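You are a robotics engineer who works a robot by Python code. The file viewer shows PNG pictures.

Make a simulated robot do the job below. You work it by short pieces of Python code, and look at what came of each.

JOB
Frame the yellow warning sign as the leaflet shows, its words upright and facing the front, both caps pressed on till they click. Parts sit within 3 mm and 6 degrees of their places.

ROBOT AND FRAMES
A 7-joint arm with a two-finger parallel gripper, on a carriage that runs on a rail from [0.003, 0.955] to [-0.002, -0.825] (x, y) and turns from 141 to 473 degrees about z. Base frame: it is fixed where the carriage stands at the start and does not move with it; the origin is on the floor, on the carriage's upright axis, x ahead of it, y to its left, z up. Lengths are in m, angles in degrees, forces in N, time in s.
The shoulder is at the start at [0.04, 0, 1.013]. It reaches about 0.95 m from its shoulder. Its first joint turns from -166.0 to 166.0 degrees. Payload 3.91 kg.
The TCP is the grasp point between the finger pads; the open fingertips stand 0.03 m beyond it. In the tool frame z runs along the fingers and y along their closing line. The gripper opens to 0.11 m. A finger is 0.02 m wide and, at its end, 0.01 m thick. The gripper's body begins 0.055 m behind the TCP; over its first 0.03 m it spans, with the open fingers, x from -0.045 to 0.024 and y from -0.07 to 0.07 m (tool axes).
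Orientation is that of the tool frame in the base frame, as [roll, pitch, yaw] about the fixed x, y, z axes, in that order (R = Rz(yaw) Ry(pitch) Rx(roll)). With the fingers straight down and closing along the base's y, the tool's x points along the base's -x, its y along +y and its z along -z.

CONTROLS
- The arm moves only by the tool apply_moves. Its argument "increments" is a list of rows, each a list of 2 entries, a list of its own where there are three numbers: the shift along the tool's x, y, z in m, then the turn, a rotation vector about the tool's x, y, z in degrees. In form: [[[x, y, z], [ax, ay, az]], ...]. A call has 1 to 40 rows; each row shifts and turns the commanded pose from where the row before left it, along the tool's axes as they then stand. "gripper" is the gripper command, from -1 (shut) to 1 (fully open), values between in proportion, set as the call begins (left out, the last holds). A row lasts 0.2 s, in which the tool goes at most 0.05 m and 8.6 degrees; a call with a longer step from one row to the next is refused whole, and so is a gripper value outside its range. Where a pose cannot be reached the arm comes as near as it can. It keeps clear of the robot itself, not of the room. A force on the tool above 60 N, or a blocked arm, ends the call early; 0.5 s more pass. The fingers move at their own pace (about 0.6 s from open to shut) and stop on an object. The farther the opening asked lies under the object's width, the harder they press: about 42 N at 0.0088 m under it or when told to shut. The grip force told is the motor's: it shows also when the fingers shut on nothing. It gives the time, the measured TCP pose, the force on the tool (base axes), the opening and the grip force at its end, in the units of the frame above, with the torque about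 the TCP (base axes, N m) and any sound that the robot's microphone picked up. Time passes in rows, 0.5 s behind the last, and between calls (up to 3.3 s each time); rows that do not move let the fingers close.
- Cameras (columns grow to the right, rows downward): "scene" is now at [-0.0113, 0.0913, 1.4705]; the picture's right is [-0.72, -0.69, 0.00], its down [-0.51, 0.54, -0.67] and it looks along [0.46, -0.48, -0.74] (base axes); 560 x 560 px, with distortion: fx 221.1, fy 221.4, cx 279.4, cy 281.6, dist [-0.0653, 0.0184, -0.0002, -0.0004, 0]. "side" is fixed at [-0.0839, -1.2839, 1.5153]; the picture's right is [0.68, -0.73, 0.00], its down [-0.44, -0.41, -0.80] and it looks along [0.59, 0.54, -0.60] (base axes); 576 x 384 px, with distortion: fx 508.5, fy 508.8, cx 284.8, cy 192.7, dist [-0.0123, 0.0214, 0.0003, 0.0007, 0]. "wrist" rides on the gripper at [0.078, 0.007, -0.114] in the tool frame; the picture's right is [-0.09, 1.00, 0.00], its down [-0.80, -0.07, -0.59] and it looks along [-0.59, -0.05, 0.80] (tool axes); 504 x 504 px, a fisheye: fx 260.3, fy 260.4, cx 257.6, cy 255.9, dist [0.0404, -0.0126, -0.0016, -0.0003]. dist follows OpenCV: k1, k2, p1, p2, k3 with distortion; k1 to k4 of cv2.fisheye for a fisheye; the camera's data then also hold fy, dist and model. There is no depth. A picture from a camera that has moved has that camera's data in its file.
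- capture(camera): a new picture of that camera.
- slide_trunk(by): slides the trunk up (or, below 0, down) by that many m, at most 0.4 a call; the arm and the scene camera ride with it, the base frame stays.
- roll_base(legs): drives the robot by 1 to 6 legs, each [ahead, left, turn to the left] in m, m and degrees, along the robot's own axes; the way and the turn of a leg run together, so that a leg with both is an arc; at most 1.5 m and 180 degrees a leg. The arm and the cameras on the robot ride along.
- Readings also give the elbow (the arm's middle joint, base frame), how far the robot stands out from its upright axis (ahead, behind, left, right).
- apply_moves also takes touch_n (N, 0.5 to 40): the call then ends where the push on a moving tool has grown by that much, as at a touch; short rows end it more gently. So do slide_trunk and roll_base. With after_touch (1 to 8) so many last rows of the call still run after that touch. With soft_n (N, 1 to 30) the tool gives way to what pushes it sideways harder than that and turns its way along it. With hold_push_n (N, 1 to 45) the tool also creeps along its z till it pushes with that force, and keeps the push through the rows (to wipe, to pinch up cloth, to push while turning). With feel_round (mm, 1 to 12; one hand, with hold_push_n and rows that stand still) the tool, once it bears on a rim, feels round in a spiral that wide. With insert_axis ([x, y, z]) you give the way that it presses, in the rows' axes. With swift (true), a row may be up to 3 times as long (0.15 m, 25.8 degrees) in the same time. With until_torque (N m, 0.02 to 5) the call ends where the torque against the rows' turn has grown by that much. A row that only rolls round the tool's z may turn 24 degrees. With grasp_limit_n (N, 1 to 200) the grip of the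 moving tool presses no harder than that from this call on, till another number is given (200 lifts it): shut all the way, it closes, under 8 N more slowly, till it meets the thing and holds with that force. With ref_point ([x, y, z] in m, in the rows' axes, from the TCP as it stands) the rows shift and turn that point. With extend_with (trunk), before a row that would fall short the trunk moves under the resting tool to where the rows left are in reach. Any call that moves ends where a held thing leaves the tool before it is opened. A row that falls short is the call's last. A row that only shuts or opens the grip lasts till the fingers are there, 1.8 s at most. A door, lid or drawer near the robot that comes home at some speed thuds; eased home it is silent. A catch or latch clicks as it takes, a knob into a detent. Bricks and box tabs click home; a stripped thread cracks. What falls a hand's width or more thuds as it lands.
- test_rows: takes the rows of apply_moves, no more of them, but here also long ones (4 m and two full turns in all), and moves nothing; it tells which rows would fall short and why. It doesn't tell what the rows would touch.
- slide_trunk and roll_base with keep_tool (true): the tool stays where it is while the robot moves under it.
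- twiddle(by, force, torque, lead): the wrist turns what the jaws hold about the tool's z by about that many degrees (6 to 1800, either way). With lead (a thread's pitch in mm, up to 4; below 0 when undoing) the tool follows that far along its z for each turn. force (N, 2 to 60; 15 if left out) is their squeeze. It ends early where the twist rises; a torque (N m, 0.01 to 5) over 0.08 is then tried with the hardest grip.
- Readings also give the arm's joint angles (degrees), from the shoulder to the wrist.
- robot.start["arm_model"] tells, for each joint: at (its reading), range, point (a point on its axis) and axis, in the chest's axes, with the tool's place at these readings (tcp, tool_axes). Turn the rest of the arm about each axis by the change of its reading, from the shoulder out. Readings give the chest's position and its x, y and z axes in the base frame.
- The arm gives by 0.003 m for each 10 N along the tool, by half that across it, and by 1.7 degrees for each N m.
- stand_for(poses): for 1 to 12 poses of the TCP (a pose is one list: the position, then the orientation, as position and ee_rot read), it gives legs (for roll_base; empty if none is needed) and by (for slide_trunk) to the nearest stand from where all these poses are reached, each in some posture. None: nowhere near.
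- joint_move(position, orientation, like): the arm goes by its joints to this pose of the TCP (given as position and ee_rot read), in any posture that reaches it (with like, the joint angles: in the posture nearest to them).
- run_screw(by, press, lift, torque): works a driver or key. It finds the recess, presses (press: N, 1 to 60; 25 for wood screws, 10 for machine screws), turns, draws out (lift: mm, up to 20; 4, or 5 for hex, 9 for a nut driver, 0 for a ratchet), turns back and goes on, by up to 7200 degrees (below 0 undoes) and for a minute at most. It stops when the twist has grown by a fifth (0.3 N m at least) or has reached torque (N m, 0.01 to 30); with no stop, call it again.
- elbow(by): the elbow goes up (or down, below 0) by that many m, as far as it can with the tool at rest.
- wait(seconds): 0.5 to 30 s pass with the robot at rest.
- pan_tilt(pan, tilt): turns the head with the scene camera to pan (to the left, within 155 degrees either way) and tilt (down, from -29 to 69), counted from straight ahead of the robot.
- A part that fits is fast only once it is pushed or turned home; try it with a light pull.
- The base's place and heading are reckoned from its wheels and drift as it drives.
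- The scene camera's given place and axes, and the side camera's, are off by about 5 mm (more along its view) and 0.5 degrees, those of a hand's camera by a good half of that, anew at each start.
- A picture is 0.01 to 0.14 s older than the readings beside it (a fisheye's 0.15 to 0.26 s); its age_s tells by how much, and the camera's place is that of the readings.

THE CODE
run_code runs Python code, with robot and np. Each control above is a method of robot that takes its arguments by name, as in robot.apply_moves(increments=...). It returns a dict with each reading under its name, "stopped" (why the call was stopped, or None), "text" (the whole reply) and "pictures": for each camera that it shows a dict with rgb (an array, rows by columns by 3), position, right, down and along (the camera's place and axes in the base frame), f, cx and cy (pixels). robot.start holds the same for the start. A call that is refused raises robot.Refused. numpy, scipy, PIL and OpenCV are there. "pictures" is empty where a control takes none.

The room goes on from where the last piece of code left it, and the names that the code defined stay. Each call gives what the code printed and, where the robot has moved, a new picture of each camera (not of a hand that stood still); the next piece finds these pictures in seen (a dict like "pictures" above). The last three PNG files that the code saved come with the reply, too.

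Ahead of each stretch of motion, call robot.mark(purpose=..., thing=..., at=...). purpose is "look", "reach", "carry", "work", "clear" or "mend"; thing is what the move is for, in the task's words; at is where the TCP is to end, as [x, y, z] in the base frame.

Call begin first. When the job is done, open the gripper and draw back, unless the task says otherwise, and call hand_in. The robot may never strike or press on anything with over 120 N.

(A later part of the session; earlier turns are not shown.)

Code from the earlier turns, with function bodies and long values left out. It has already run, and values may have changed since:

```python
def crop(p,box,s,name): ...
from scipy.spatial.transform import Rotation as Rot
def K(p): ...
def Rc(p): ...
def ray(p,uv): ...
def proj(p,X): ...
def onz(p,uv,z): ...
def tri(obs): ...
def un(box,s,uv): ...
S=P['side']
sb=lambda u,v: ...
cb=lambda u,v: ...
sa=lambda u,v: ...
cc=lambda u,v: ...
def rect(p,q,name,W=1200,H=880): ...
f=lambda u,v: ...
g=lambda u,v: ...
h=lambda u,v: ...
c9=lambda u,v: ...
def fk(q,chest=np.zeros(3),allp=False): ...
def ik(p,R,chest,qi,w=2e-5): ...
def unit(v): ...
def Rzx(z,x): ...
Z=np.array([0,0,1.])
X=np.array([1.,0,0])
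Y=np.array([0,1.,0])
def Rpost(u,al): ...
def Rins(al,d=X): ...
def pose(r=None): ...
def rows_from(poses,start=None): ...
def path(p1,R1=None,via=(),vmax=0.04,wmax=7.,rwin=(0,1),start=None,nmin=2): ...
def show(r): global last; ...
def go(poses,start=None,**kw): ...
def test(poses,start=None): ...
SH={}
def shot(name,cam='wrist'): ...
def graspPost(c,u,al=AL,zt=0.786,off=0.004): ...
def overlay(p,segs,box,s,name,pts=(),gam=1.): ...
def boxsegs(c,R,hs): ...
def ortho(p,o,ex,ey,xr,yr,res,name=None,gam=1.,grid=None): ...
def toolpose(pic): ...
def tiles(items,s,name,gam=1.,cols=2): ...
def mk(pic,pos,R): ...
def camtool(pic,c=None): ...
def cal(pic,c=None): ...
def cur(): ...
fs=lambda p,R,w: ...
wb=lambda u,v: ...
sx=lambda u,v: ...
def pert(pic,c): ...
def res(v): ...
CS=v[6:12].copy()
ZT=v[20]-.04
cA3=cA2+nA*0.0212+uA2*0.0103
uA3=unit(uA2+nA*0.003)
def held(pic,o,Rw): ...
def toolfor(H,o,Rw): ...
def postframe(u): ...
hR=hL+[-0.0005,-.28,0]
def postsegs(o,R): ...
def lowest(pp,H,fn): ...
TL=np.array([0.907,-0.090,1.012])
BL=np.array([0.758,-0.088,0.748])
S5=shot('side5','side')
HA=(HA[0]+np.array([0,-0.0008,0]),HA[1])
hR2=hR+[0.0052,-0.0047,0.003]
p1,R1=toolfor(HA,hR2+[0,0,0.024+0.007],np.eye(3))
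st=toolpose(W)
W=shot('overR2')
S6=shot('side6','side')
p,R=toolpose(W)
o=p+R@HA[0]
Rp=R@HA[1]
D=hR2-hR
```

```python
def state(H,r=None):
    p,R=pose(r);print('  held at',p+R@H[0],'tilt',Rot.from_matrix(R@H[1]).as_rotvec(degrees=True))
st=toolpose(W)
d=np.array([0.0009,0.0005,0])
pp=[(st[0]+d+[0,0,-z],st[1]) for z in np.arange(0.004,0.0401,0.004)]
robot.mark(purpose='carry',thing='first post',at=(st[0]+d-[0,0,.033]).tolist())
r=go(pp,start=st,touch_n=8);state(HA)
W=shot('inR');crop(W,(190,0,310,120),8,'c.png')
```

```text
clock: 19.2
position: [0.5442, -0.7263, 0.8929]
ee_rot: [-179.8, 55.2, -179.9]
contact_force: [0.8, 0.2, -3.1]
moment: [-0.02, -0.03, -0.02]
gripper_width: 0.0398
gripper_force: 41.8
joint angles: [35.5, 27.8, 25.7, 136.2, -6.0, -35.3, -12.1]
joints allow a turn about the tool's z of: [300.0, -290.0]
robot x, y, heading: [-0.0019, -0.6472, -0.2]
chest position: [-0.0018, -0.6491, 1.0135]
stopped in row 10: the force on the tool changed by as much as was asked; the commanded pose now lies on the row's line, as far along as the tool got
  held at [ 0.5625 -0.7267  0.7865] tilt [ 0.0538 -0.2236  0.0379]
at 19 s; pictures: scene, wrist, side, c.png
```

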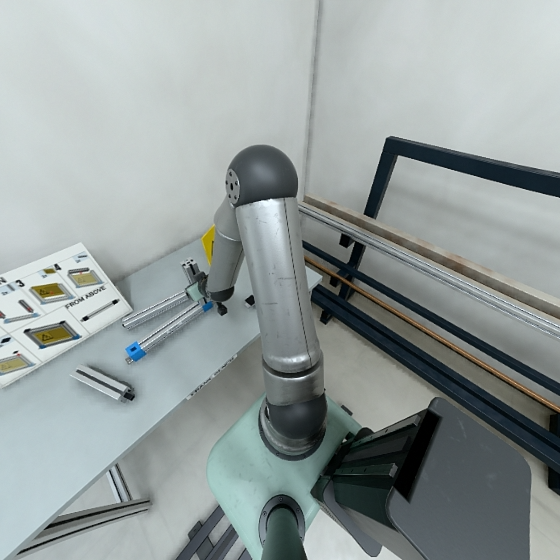

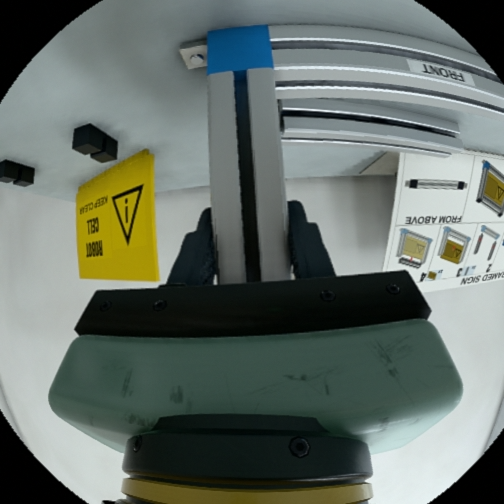

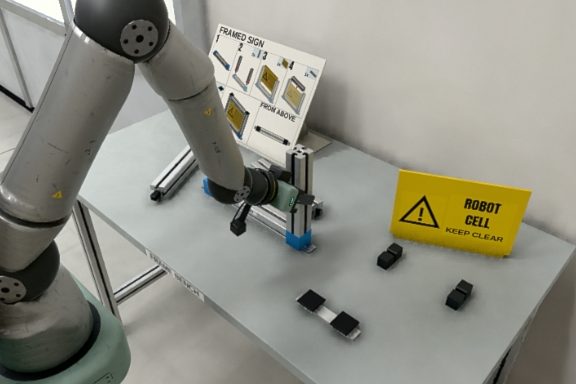

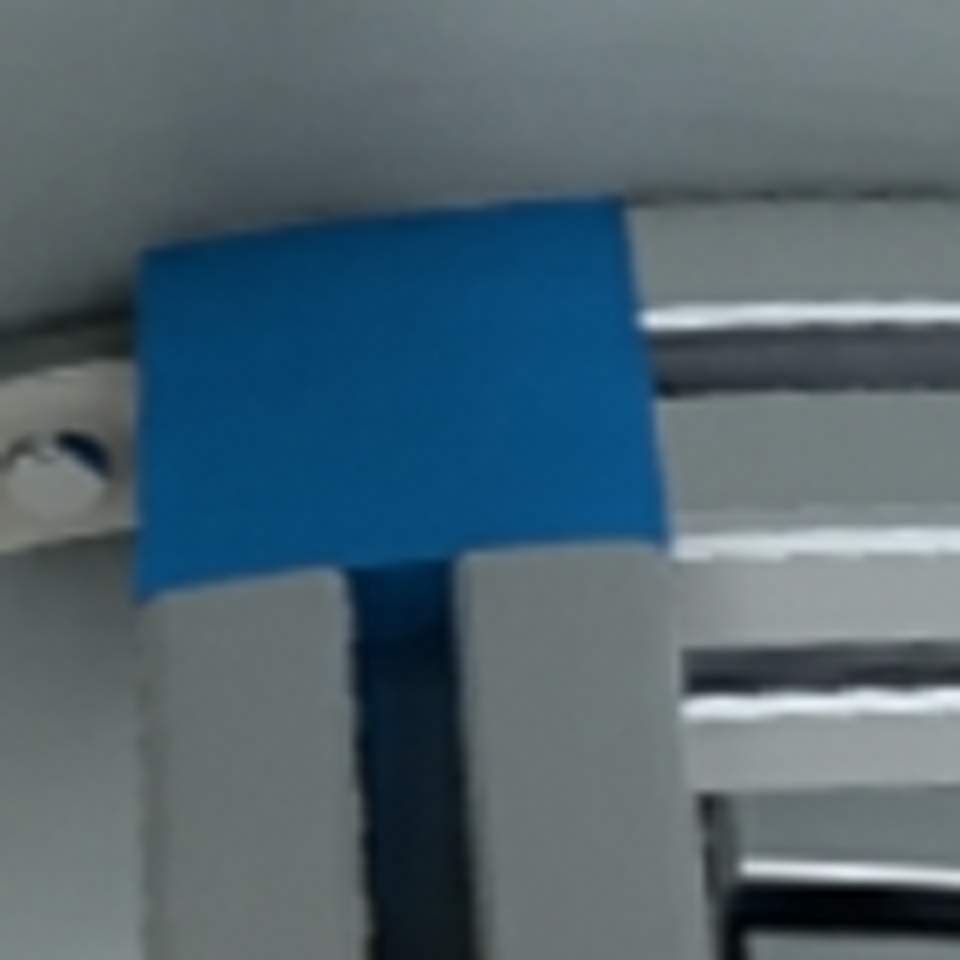

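```python
st=pose()
robot.mark(purpose='work',thing='first post',at=st[0].tolist())
pp=[(st[0]+[0,0,-z],st[1]) for z in np.arange(0.002,0.0081,0.002)]
r=go(pp,start=st,touch_n=20);state(HA)
W=shot('inR2');tiles([(SH['inR'],(190,0,310,120)),(W,(190,0,310,120))],5,'a.png')
p,R=toolpose(W);print(p+R@HA[0])
# post B and top bar, by the side camera in the present frame
D=np.array([0.0048,-0.0042,0.001])
def sidec(pic): 
    q=pert(pic,CS);q['position']=q['position']+D;return q
zt=ZT+.04+D[2]
Q=np.array([onz(sidec(S),p,zt) for p in [g(632,540),g(755,560),g(1085,195),g(975,175)]]);print(Q,Q.mean(0))
cB=Q.mean(0)-[0,0,.02];uB=unit(Q[2]+Q[3]-Q[0]-Q[1])
S7=shot('side7','side')
overlay(sidec(S7),postsegs(cB-uB*.1,postframe(uB)),(135,130,225,215),10,'b.png')
```

```text
clock: 20.3
position: [0.5444, -0.7264, 0.8929]
ee_rot: [-179.8, 55.1, -179.9]
contact_force: [0.3, 1.8, 16.3]
moment: [0.13, 0.16, -0.07]
gripper_width: 0.0398
gripper_force: 42.5
joint angles: [35.4, 28.0, 25.6, 136.0, -6.0, -35.2, -12.1]
joints allow a turn about the tool's z of: [300.0, -290.0]
robot x, y, heading: [-0.0019, -0.6472, -0.2]
chest position: [-0.0017, -0.649, 1.0129]
  held at [ 0.5625 -0.7268  0.7865] tilt [ 0.0537 -0.1236  0.0379]
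[ 0.5655 -0.7272  0.788 ]
[[ 0.4421 -0.3476  0.7859]
 [ 0.459  -0.3803  0.7859]
 [ 0.6415 -0.3007  0.7859]
 [ 0.6265 -0.2664  0.7859]] [ 0.5423 -0.3238  0.7859]
at 20 s; pictures: scene, wrist, side, a.png, b.png
```

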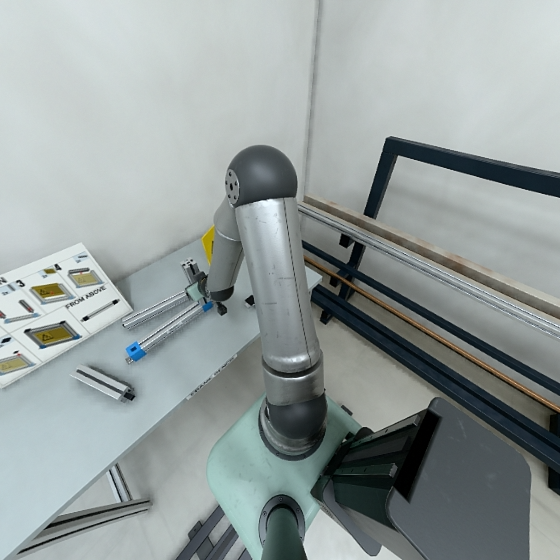

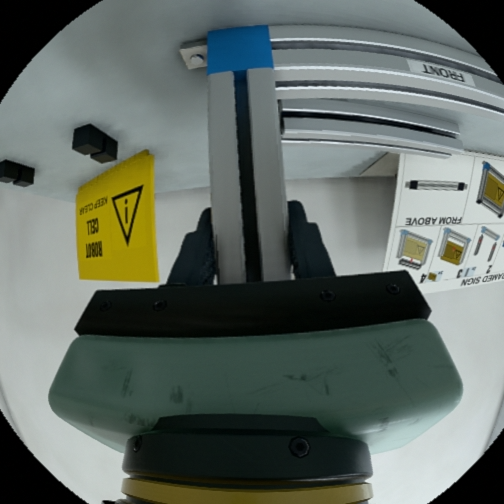

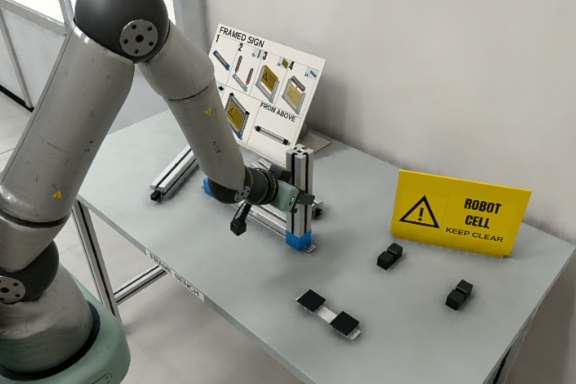

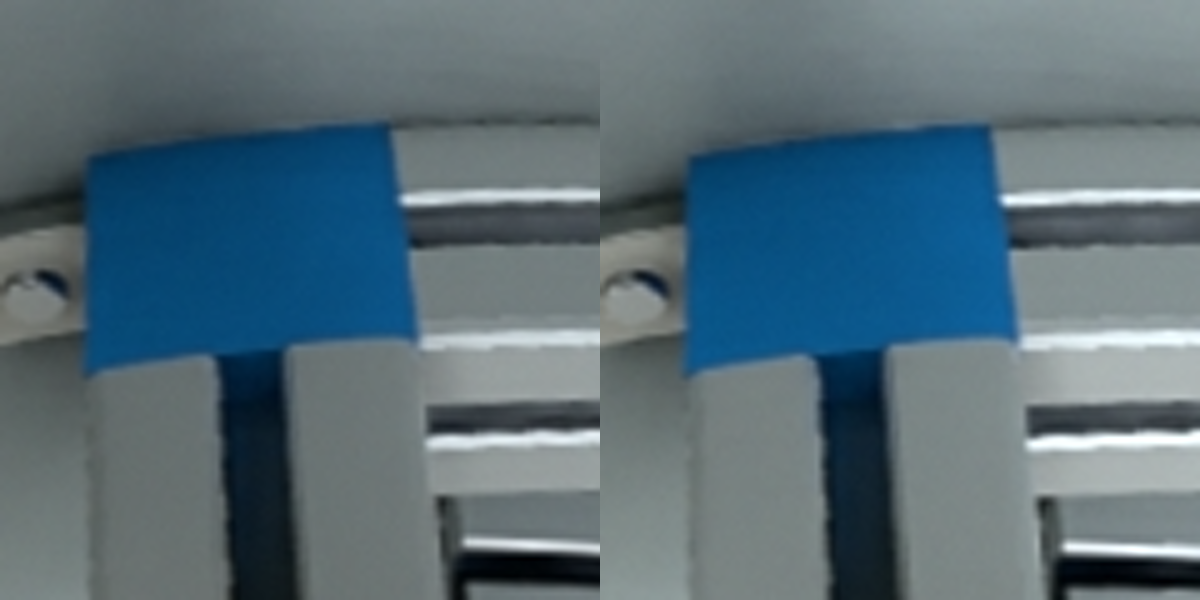

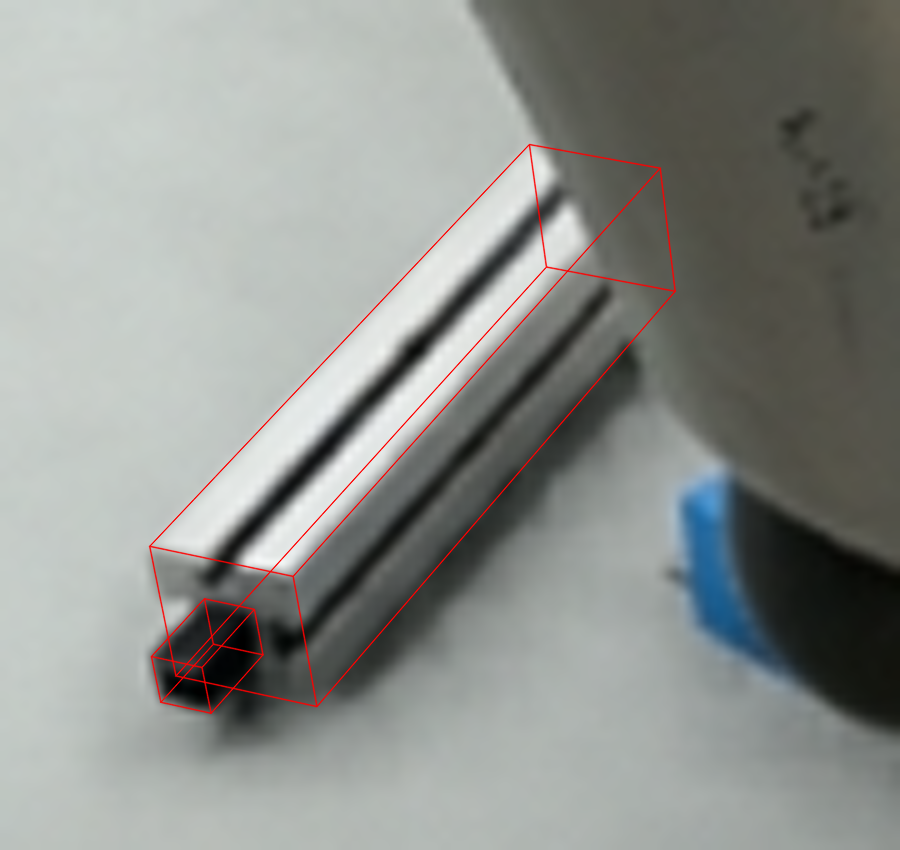

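```python
campose=toolpose
def toolpose(pic): return pic['pose'] if 'pose' in pic else campose(pic)
hR=np.array([0.5625,-0.7267,0.7865]);hL=hR+[0,.28,0];ZT=0.7465
st=pose()
robot.mark(purpose='clear',thing='first post',at=(st[0]-st[1][:,2]*0.08).tolist())
r=go([(st[0]+[0,0,.003],st[1])]*2,gripper=0.6)
cB[2]=ZT+.02
gB,RB=graspPost(cB,uB,al=30,zt=ZT+0.0355)
pre=gB+[0,0,0.065]
st=pose()
pp=path(pre,RB,via=[st[0]+[-.12,0,.05],st[0]+[-.16,0.02,.07],pre+[-.05,-.1,.1]],rwin=(0.15,1),wmax=8)
print(np.array([p for p,R in pp]));test(pp);test([(gB,RB)])
```

```text
clock: 21.2
position: [0.5457, -0.7271, 0.8899]
ee_rot: [-179.9, 55.0, -180.0]
contact_force: [0.4, -0.1, 0.2]
moment: [0.01, -0.03, 0.01]
gripper_width: 0.0883
gripper_force: 0.0
joint angles: [35.3, 28.4, 25.4, 136.1, -6.0, -35.4, -12.2]
joints allow a turn about the tool's z of: [300.0, -290.0]
robot x, y, heading: [-0.0019, -0.6472, -0.2]
chest position: [-0.0018, -0.6486, 1.0141]
[[ 0.5386 -0.7271  0.8929]
 [ 0.5172 -0.7264  0.9019]
 [ 0.4822 -0.7205  0.9172]
 [ 0.454  -0.7012  0.9309]
 [ 0.4439 -0.6787  0.937 ]
 [ 0.441  -0.6554  0.9397]
 [ 0.442  -0.6308  0.9404]
 [ 0.4457 -0.6045  0.9397]
 [ 0.4516 -0.5764  0.9375]
 [ 0.4596 -0.546   0.9338]
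 [ 0.4697 -0.513   0.9283]
 [ 0.4818 -0.4775  0.9205]
 [ 0.4948 -0.4424  0.9108]
 [ 0.5084 -0.4081  0.8988]
 [ 0.5222 -0.3751  0.884 ]
 [ 0.5361 -0.3441  0.8656]
 [ 0.5442 -0.3271  0.852 ]
 [ 0.5468 -0.3218  0.847 ]]
18 would fall short: row 4 (row 4: joint 4 at its end (1 is at the shoulder); short by 0.037 m and 5.0 degrees; another posture of the arm reaches the last pose; with extend_with the robot looks for a place from which the rows are in reach)
1 every row is in reach
at 21 s; pictures: scene, wrist, side
```

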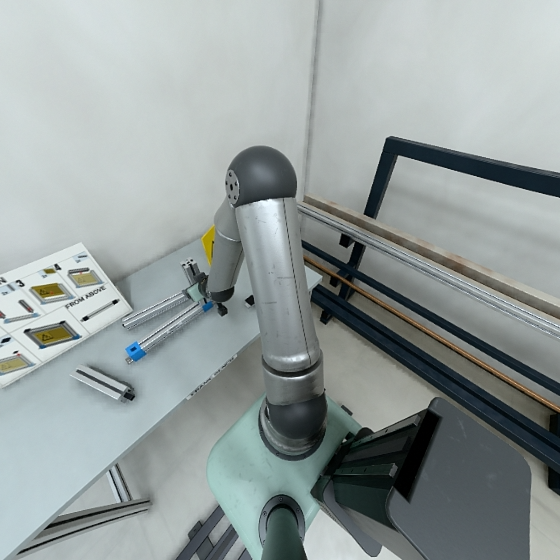

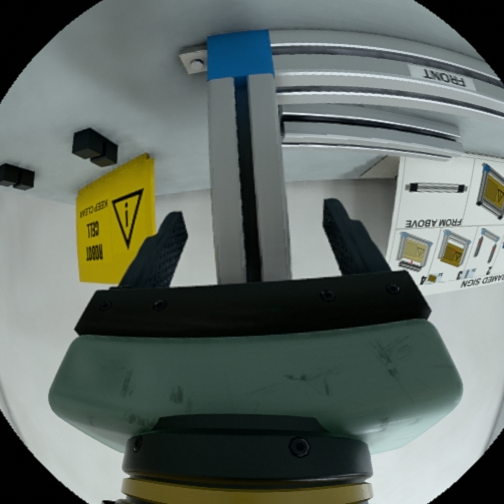

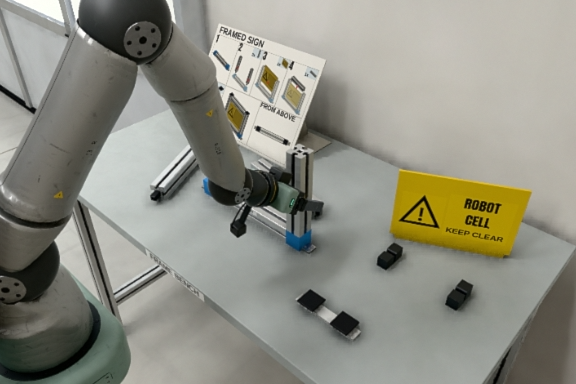

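```python
def boxpts(lo,hi,n=5):
    return np.array(np.meshgrid(*[np.linspace(a,b,max(2,int((b-a)/0.008)+1)) for a,b in zip(lo,hi)])).reshape(3,-1).T
def handpts(w):
    return np.vstack([boxpts([-.01,w/2,0],[.01,w/2+.01,.03]),boxpts([-.01,-w/2-.01,0],[.01,-w/2,.03]),boxpts([-.012,w/2,-.055],[.012,w/2+.018,0]),boxpts([-.012,-w/2-.018,-.055],[.012,-w/2,0]),
      boxpts([-.045,-.07,-.11],[.024,.07,-.055]),boxpts([-.05,-.05,-.25],[.05,.05,-.11]),boxpts([.06,-.015,-.15],[.11,.03,-.10])])
def dbox(Pn,c,R,hs):
    q=np.abs((Pn-c)@R)-hs;return (np.linalg.norm(np.maximum(q,0),axis=1)+np.minimum(q.max(1),0)).min()
OB={'table':(np.array([.65,-.6,ZT-.02]),np.eye(3),np.array([.33,.63,.02])),'base':((hL+hR)/2-[0,0,.02],np.eye(3),np.array([.02,.16,.02])),'postR':(hR+[0,0,.1],np.eye(3),np.array([.02,.02,.1])),
 'leaf':(np.array([.837,-.303,.88]),Rzx(unit([.149,0,.264]),X),np.array([.004,.21,.152]))}
def clear(pp,pts,start=None,ob=None):
    ob=ob or OB;p0,R0=start or pose();dense=[]
    for p,R in pp:
        rv=Rot.from_matrix(R@R0.T).as_rotvec()
        for s in (.33,.67,1): dense.append((p0+(p-p0)*s,Rot.from_rotvec(rv*s).as_matrix()@R0))
        p0,R0=p,R
    out={}
    for k,b in ob.items():
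        d=[dbox(pts@R.T+p,*b) for p,R in dense];out[k]=(round(float(min(d)),4),int(np.argmin(d))//3)
    print(out);return min(v[0] for v in out.values())
def ok(pp,start=None):
    t=robot.test_rows(increments=rows_from(pp,start))['text'];print(len(pp),t);return t.startswith('every')
pp=path(pre,RB,via=[st[0]+[-.09,0,.05],st[0]+[-.11,0.0,.07],pre+[-.03,-.1,.1]],rwin=(0.0,0.999),wmax=8)
if clear(pp,handpts(.088))>0.012 and ok(pp):
    robot.mark(purpose='reach',thing='second post',at=gB.tolist())
    r=go(pp);W=shot('preB')
    ortho(cal(W),cB+[0,0,.02],np.cross(Z,uB),uB,(-.06,.06),(-.14,.04),0.0002,'b.png',grid=0.01)
    ortho(cal(W),hL,Y,X,(-.2,.04),(-.04,.04),0.0002,'a.png',grid=0.01)
    print(pre)
```

```text
{'table': (0.0695, 16), 'base': (0.0565, 15), 'postR': (0.0183, 0), 'leaf': (0.1674, 16)}
17 every row is in reach
clock: 25.1
position: [0.5422, -0.3215, 0.8448]
ee_rot: [-179.9, -30.0, -156.1]
contact_force: [0.0, -0.5, 0.0]
moment: [-0.02, 0.03, 0.02]
gripper_width: 0.0883
gripper_force: 0.2
joint angles: [-23.3, 66.7, 21.9, 49.6, -13.5, 95.7, 15.7]
joints allow a turn about the tool's z of: [170.0, -200.0]
robot x, y, heading: [-0.0019, -0.6472, -0.2]
chest position: [-0.0019, -0.6487, 1.0142]
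[ 0.5468 -0.3218  0.847 ]
at 25 s; pictures: scene, wrist, side, b.png, a.png
```

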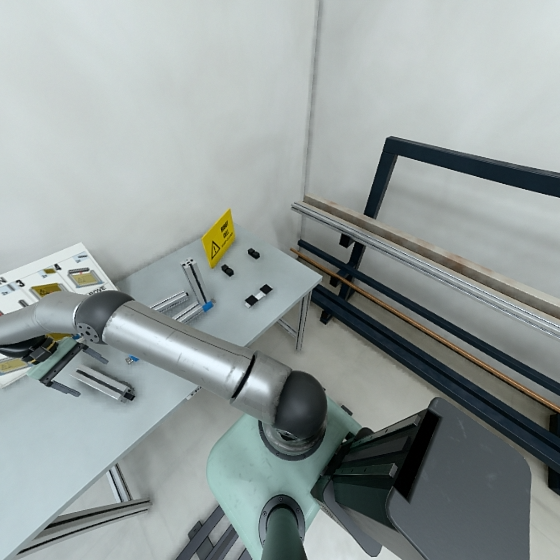

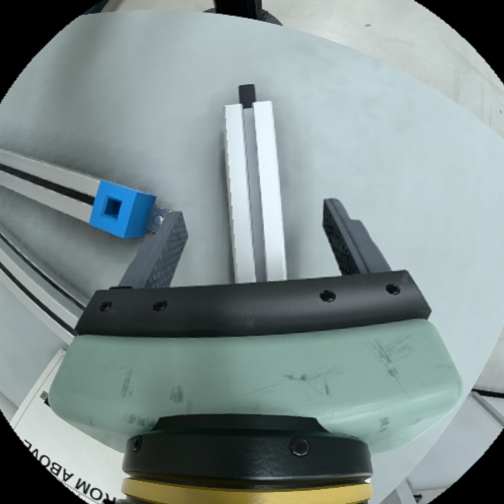

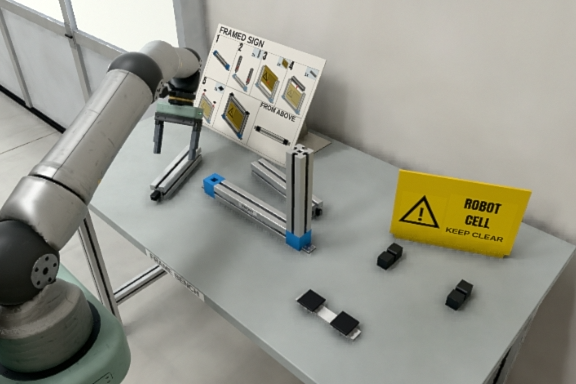

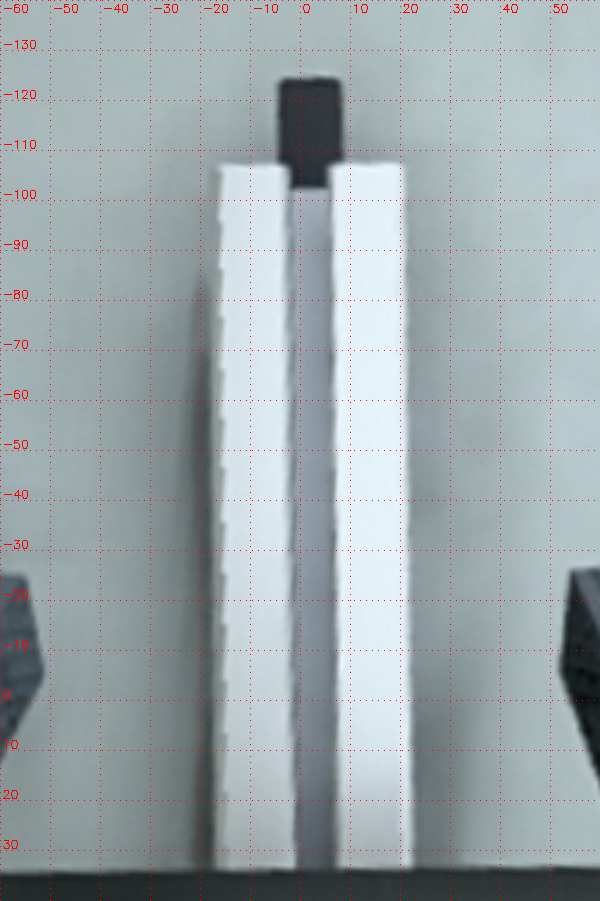

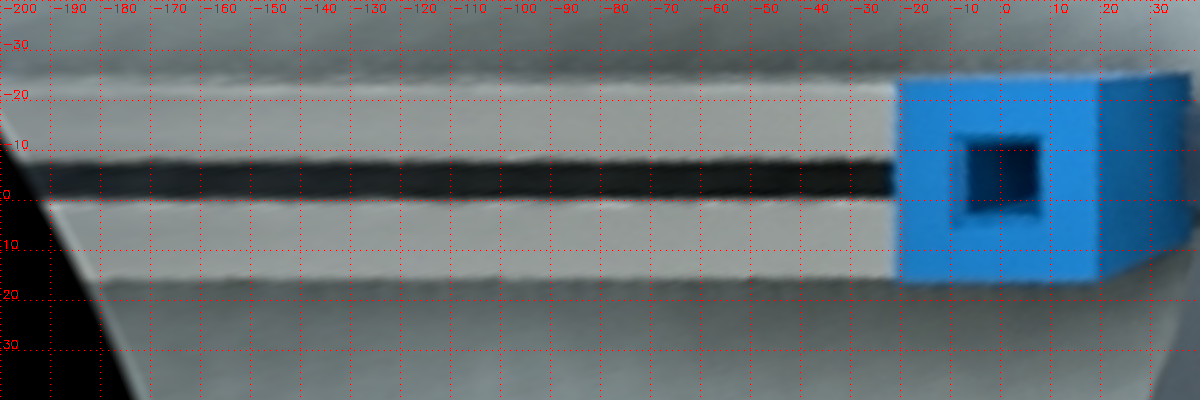

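```python
print(campose(W)[0])
r=show(robot.wait(seconds=0.5));W=shot('preB');print(campose(W)[0])
ortho(cal(W),cB+[0,0,.02],np.cross(Z,uB),uB,(-.06,.06),(-.14,.04),0.0002,'b.png',grid=0.01)
ortho(cal(W),hL,Y,X,(-.2,.04),(-.04,.04),0.0002,'a.png',grid=0.01)
for k,q in SH.items():
    if q['model']=='fisheye':
        a,A=campose(q);b,B=q['pose'];print(k,np.round((a-b)*1000,1),np.round(B.T@(a-b)*1000,1),np.round(Rot.from_matrix(A@B.T).as_rotvec(degrees=True),2))
```

```text
[ 0.5437 -0.3215  0.8455]
clock: 25.6
position: [0.5423, -0.3212, 0.8444]
ee_rot: [-179.9, -29.8, -156.1]
contact_force: [0.4, 0.7, 0.0]
mean force: [-0.09, -0.25, 0.06]
moment: [0.0, 0.01, 0.05]
gripper_width: 0.0883
gripper_force: 0.0
joint angles: [-23.3, 66.7, 21.9, 49.7, -13.5, 95.6, 15.8]
robot x, y, heading: [-0.0019, -0.6472, -0.2]
chest position: [-0.0018, -0.6486, 1.0141]
[ 0.5437 -0.3212  0.8451]
preA [ 2.   1.1 -0.8] [-1.7  1.6 -0.3] [ 0.1  -0.06  0.01]
atA [1.3 0.8 0.3] [-0.6  1.2 -0.8] [-0.06 -0.11  0.04]
atA2 [ 2.2 -0.2  0.6] [-1.4  0.5 -1.7] [-0.07 -0.01 -0.01]
gripA [1.3 0.  0.1] [-0.9  0.4 -0.8] [ 0.04 -0.09 -0.08]
liftA [ 1.1 -1.2 -0.3] [-0.3 -1.2  1.1] [-0.    0.01  0.16]
overR [1.6 0.5 0.2] [-1.1  0.5  1.2] [-0.01 -0.06 -0.04]
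overR2 [ 0.3 -1.5  0.5] [-0.5 -1.5 -0. ] [ 0.05 -0.03 -0.04]
inR [ 2.7 -0.3  1.5] [-2.8 -0.3  1.3] [-0.08 -0.14 -0.09]
inR2 [ 2.7 -0.2  1.5] [-2.8 -0.2  1.3] [-0.07 -0.19 -0.06]
preB [1.4 0.  0.7] [-0.8 -0.6 -1.2] [-0.   -0.06 -0.02]
at 26 s; pictures: scene, wrist, side, b.png, a.png
```

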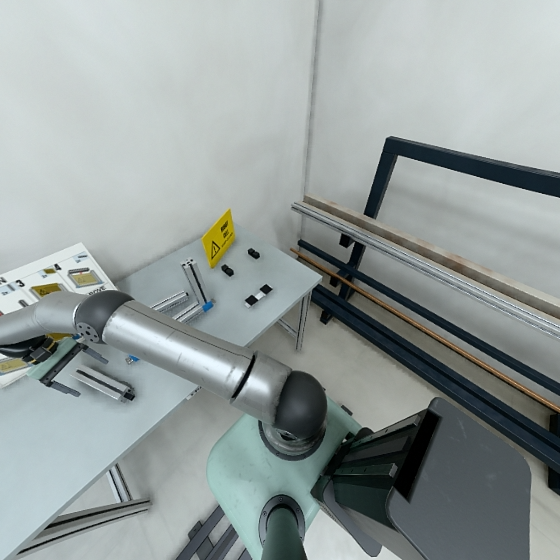

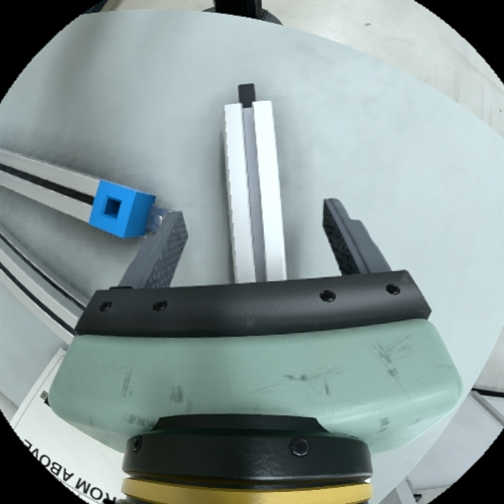

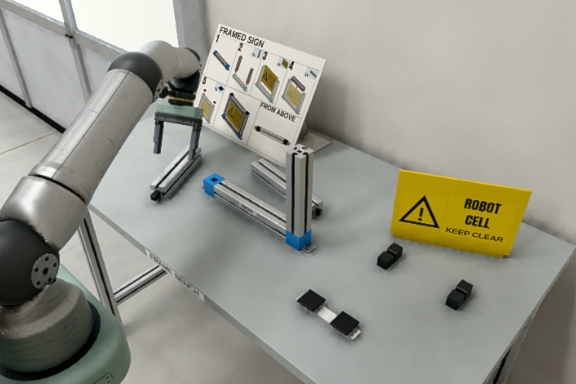

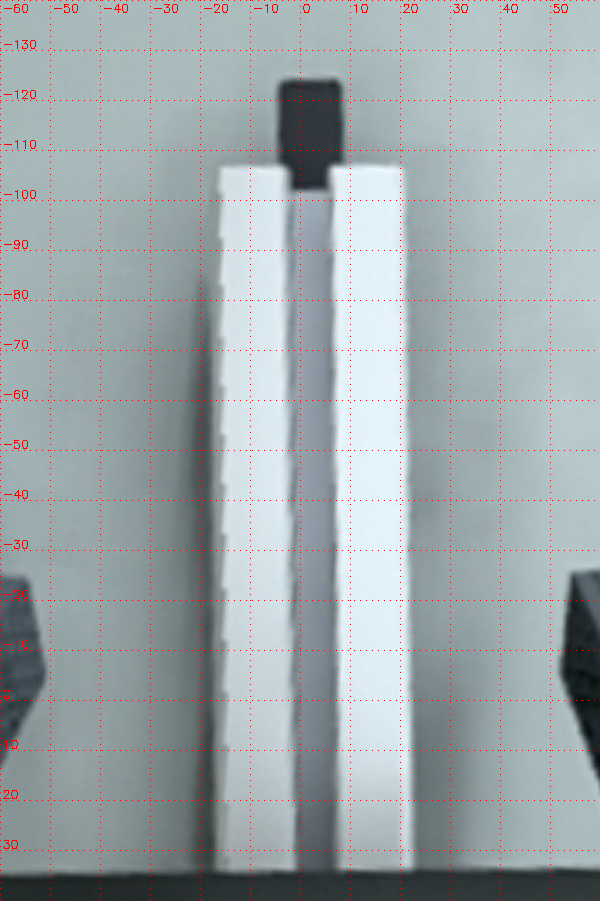

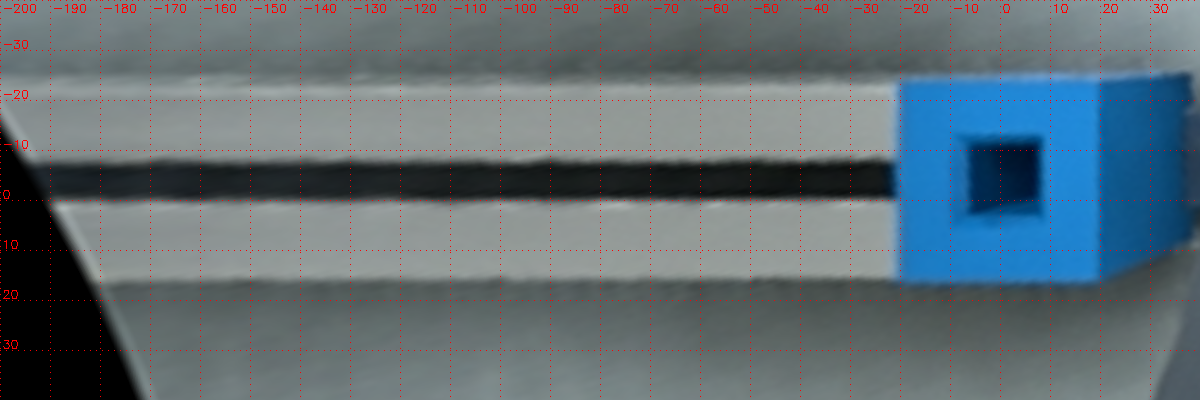

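```python
nB=np.cross(Z,uB)
cB2=cB+nB*0.0027-uB*0.007;uB2=unit(uB+nB*0.006)
gB,RB=graspPost(cB2,uB2,al=30,zt=ZT+0.036,off=0.002)
r=go(path(gB,RB,vmax=0.025))
W=shot('atB');print(gB)
ortho(cal(W),cB2+[0,0,.02],np.cross(Z,uB2),uB2,(-.06,.06),(-.14,.04),0.0002,'b.png',grid=0.01)
```

```text
clock: 26.7
position: [0.5438, -0.3237, 0.7819]
ee_rot: [-179.9, -30.0, -156.1]
contact_force: [0.7, 0.4, 0.1]
moment: [-0.01, 0.0, 0.0]
gripper_width: 0.0883
gripper_force: 0.1
joint angles: [-23.7, 72.0, 20.8, 48.8, -14.1, 91.1, 15.0]
joints allow a turn about the tool's z of: [170.0, -200.0]
robot x, y, heading: [-0.0019, -0.6472, -0.2]
chest position: [-0.0017, -0.6486, 1.0142]
[ 0.5414 -0.3212  0.7825]
at 27 s; pictures: scene, wrist, side, b.png
```

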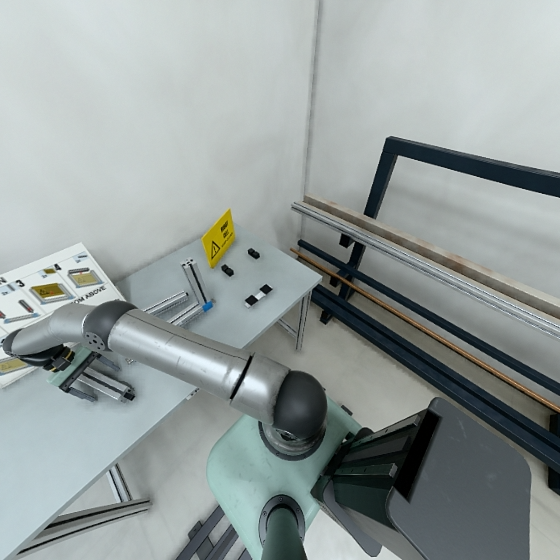

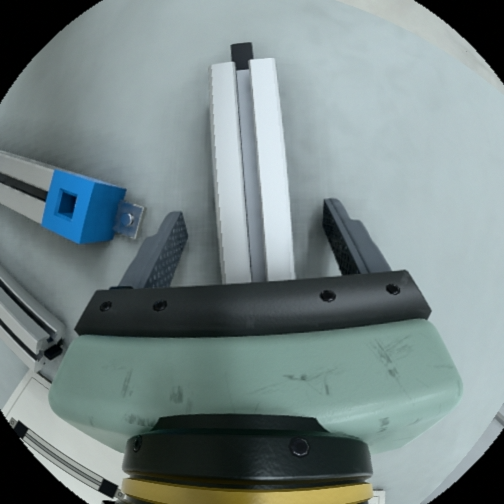

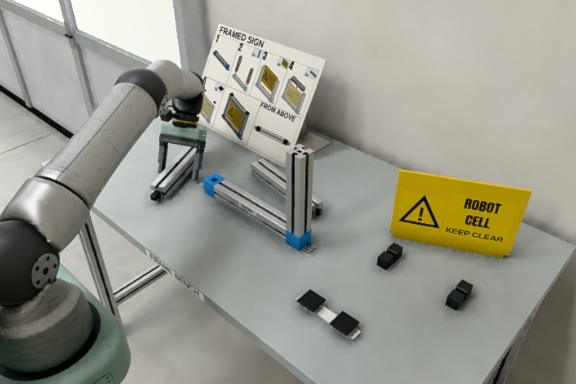

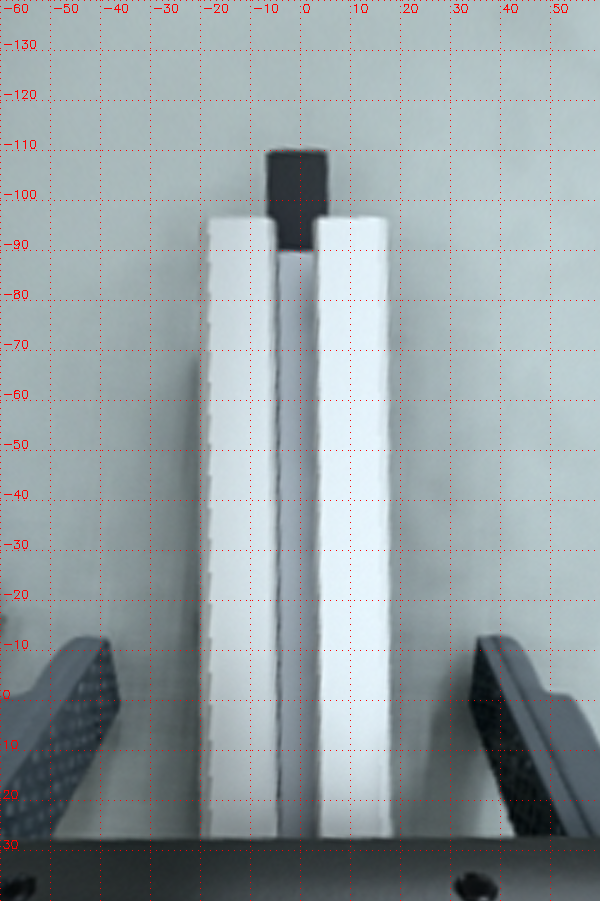

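```python
r=show(robot.apply_moves(increments=[[[0,0,0],[0,0,0]]],gripper=-1))
W=shot('gripB');print(campose(W)[0])
im,xs,ys=ortho(cal(W),cB2+[0,0,.02],np.cross(Z,uB2),uB2,(-.03,.03),(-.12,-.0),0.0001,'b.png',grid=0.005)
q=dict(SH['gripA']);q['pose']=campose(q)
im,xs,ys=ortho(cal(q),cA3+[0,0,.02],np.cross(Z,uA3),uA3,(-.03,.03),(-.12,-.0),0.0001,'a.png',grid=0.005)
```

```text
clock: 27.7
position: [0.5434, -0.3231, 0.7819]
ee_rot: [-179.8, -30.1, -156.2]
contact_force: [-0.5, -0.9, -0.3]
mean force: [-0.01, -0.04, 0.39]
moment: [-0.05, 0.04, 0.0]
gripper_width: 0.0397
gripper_force: 41.8
joint angles: [-23.8, 72.1, 20.7, 48.6, -14.1, 91.4, 15.0]
joints allow a turn about the tool's z of: [170.0, -200.0]
robot x, y, heading: [-0.0019, -0.6472, -0.2]
chest position: [-0.0018, -0.6486, 1.0141]
[ 0.5443 -0.322   0.7829]
at 28 s; pictures: scene, wrist, side, b.png, a.png
```

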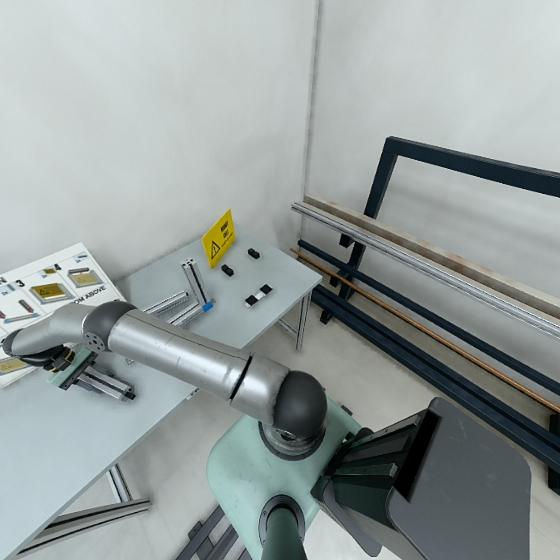

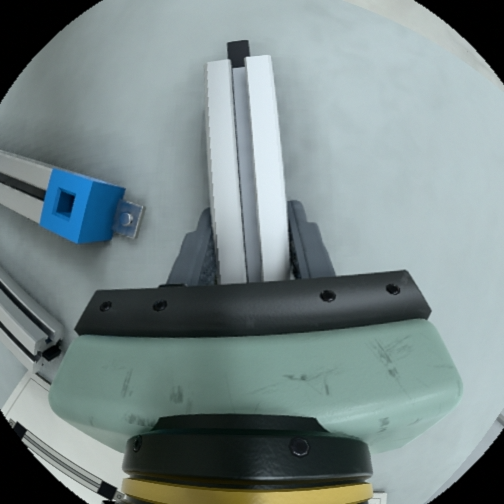

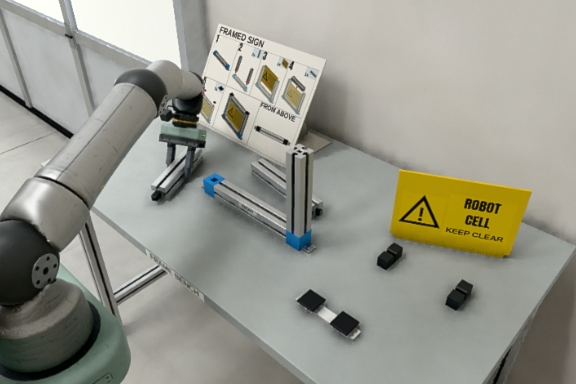

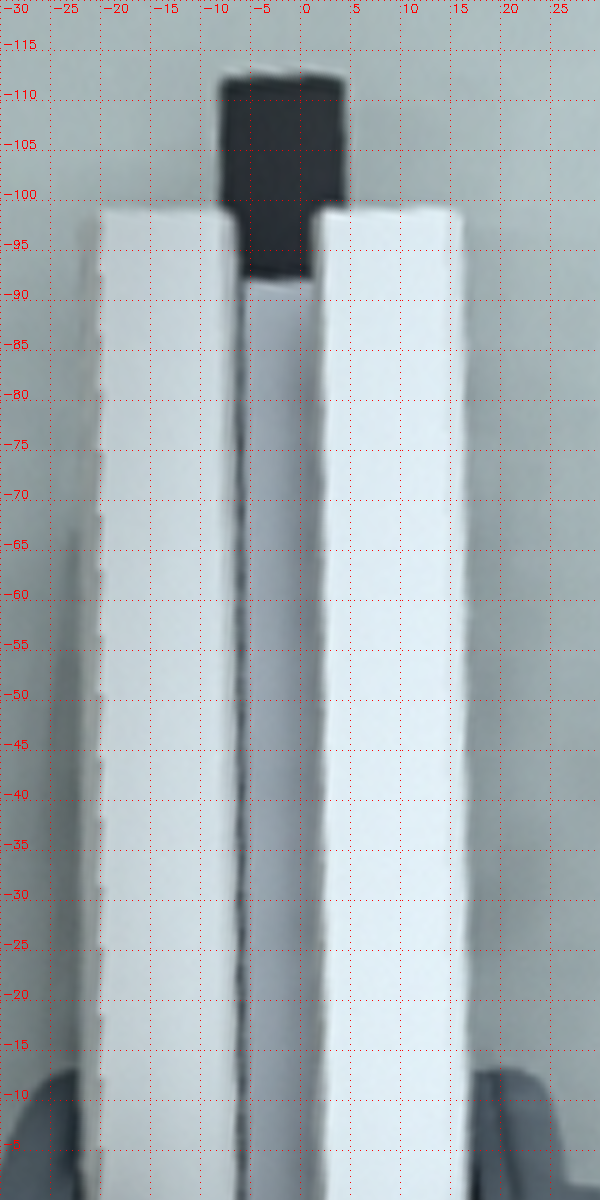

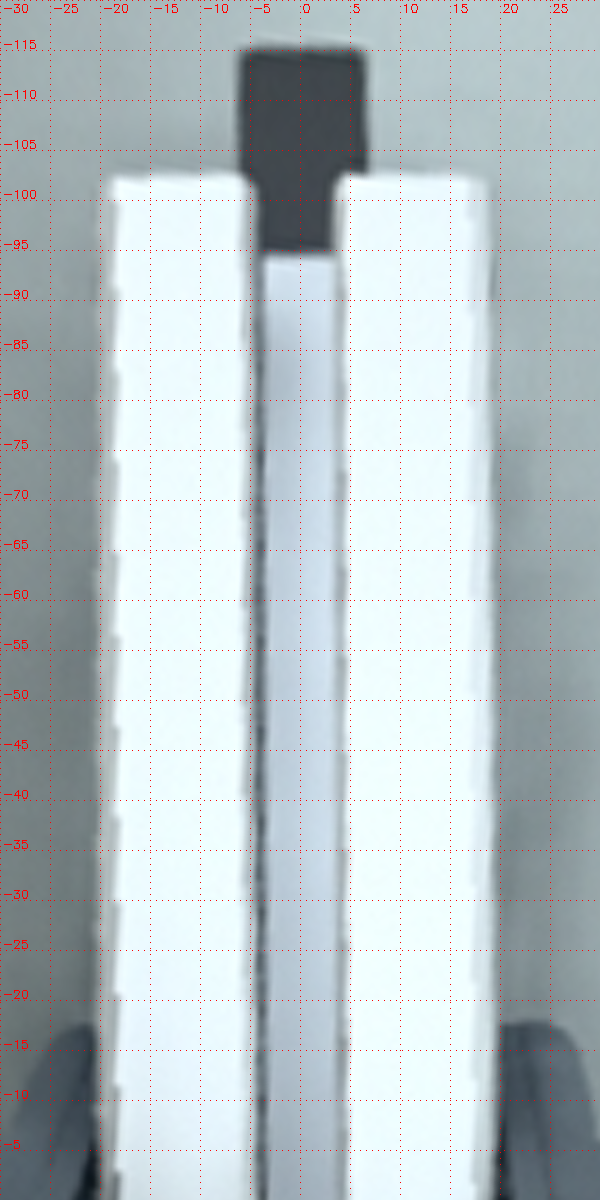

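```python
HB=held(W,cB2-uB2*0.1005-np.cross(Z,uB2)*0.0019-[0,0,0.002],postframe(uB2));print(HB)
def postpts(H): return np.vstack([boxpts([-.02,-.02,0],[.02,.02,.2]),boxpts([-.007,-.007,-.024],[.007,.007,0])])@H[1].T+H[0]
p1,R1=toolfor(HB,hL+[-0.001,0,0.024+0.010],np.eye(3))
st=pose()
pp=path(p1,R1,via=[st[0]+[0,0,0.13],p1+[0,0.01,0.07]],rwin=(0.05,0.92),wmax=8)
a1=clear(pp,handpts(.04));a2=clear(pp[1:],postpts(HB),start=pp[0]);print(lowest(pp,HB,postsegs))
if ok(pp) and a2>0.003:
    robot.mark(purpose='carry',thing='second post',at=toolfor(HB,hL,np.eye(3))[0].tolist())
    r=go(pp);W=shot('overL');S8=shot('side8','side');state(HB)
    p,R=pose();o=p+R@HB[0];Rp=R@HB[1]
    ortho(cal(W),hL,Y,X,(-.2,.04),(-.04,.04),0.0002,'a.png',grid=0.01)
    overlay(sidec(S8),postsegs(o,Rp)+boxsegs(hL-[0,0,.02],np.eye(3),[.02]*3),(170,60,250,210),8,'b.png')
    overlay(cal(W),postsegs(o,Rp)+boxsegs(hL-[0,0,.02],np.eye(3),[.02]*3),(190,0,310,120),8,'c.png')
```

```text
(array([0.0854, 0.0005, 0.0696]), array([[-0.5015,  0.0035, -0.8651],
       [ 0.003 ,  1.    ,  0.0023],
       [ 0.8651, -0.0015, -0.5015]]))
{'table': (0.0069, 0), 'base': (0.0646, 2), 'postR': (0.1909, 15), 'leaf': (0.1397, 0)}
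{'table': (0.013, 0), 'base': (0.01, 14), 'postR': (0.24, 14), 'leaf': (0.1246, 0)}
[0.752 0.774 0.8   0.811 0.816 0.818 0.818 0.816 0.815 0.815 0.815 0.816 0.818 0.817 0.803 0.796]
16 every row is in reach
clock: 31.5
position: [0.5458, -0.4459, 0.9326]
ee_rot: [179.6, 59.3, 179.4]
contact_force: [-0.1, -0.7, -3.1]
moment: [0.03, 0.03, 0.0]
gripper_width: 0.0397
gripper_force: 41.8
joint angles: [-44.8, 25.7, -14.8, 128.6, -136.9, 34.4, 165.4]
joints allow a turn about the tool's z of: [10.0, -360.0]
robot x, y, heading: [-0.0019, -0.6472, -0.2]
chest position: [-0.0015, -0.6488, 1.0137]
  held at [ 0.5621 -0.4451  0.8236] tilt [ 0.0753  0.5986 -0.0813]
at 32 s; pictures: scene, wrist, side, a.png, b.png, c.png
```

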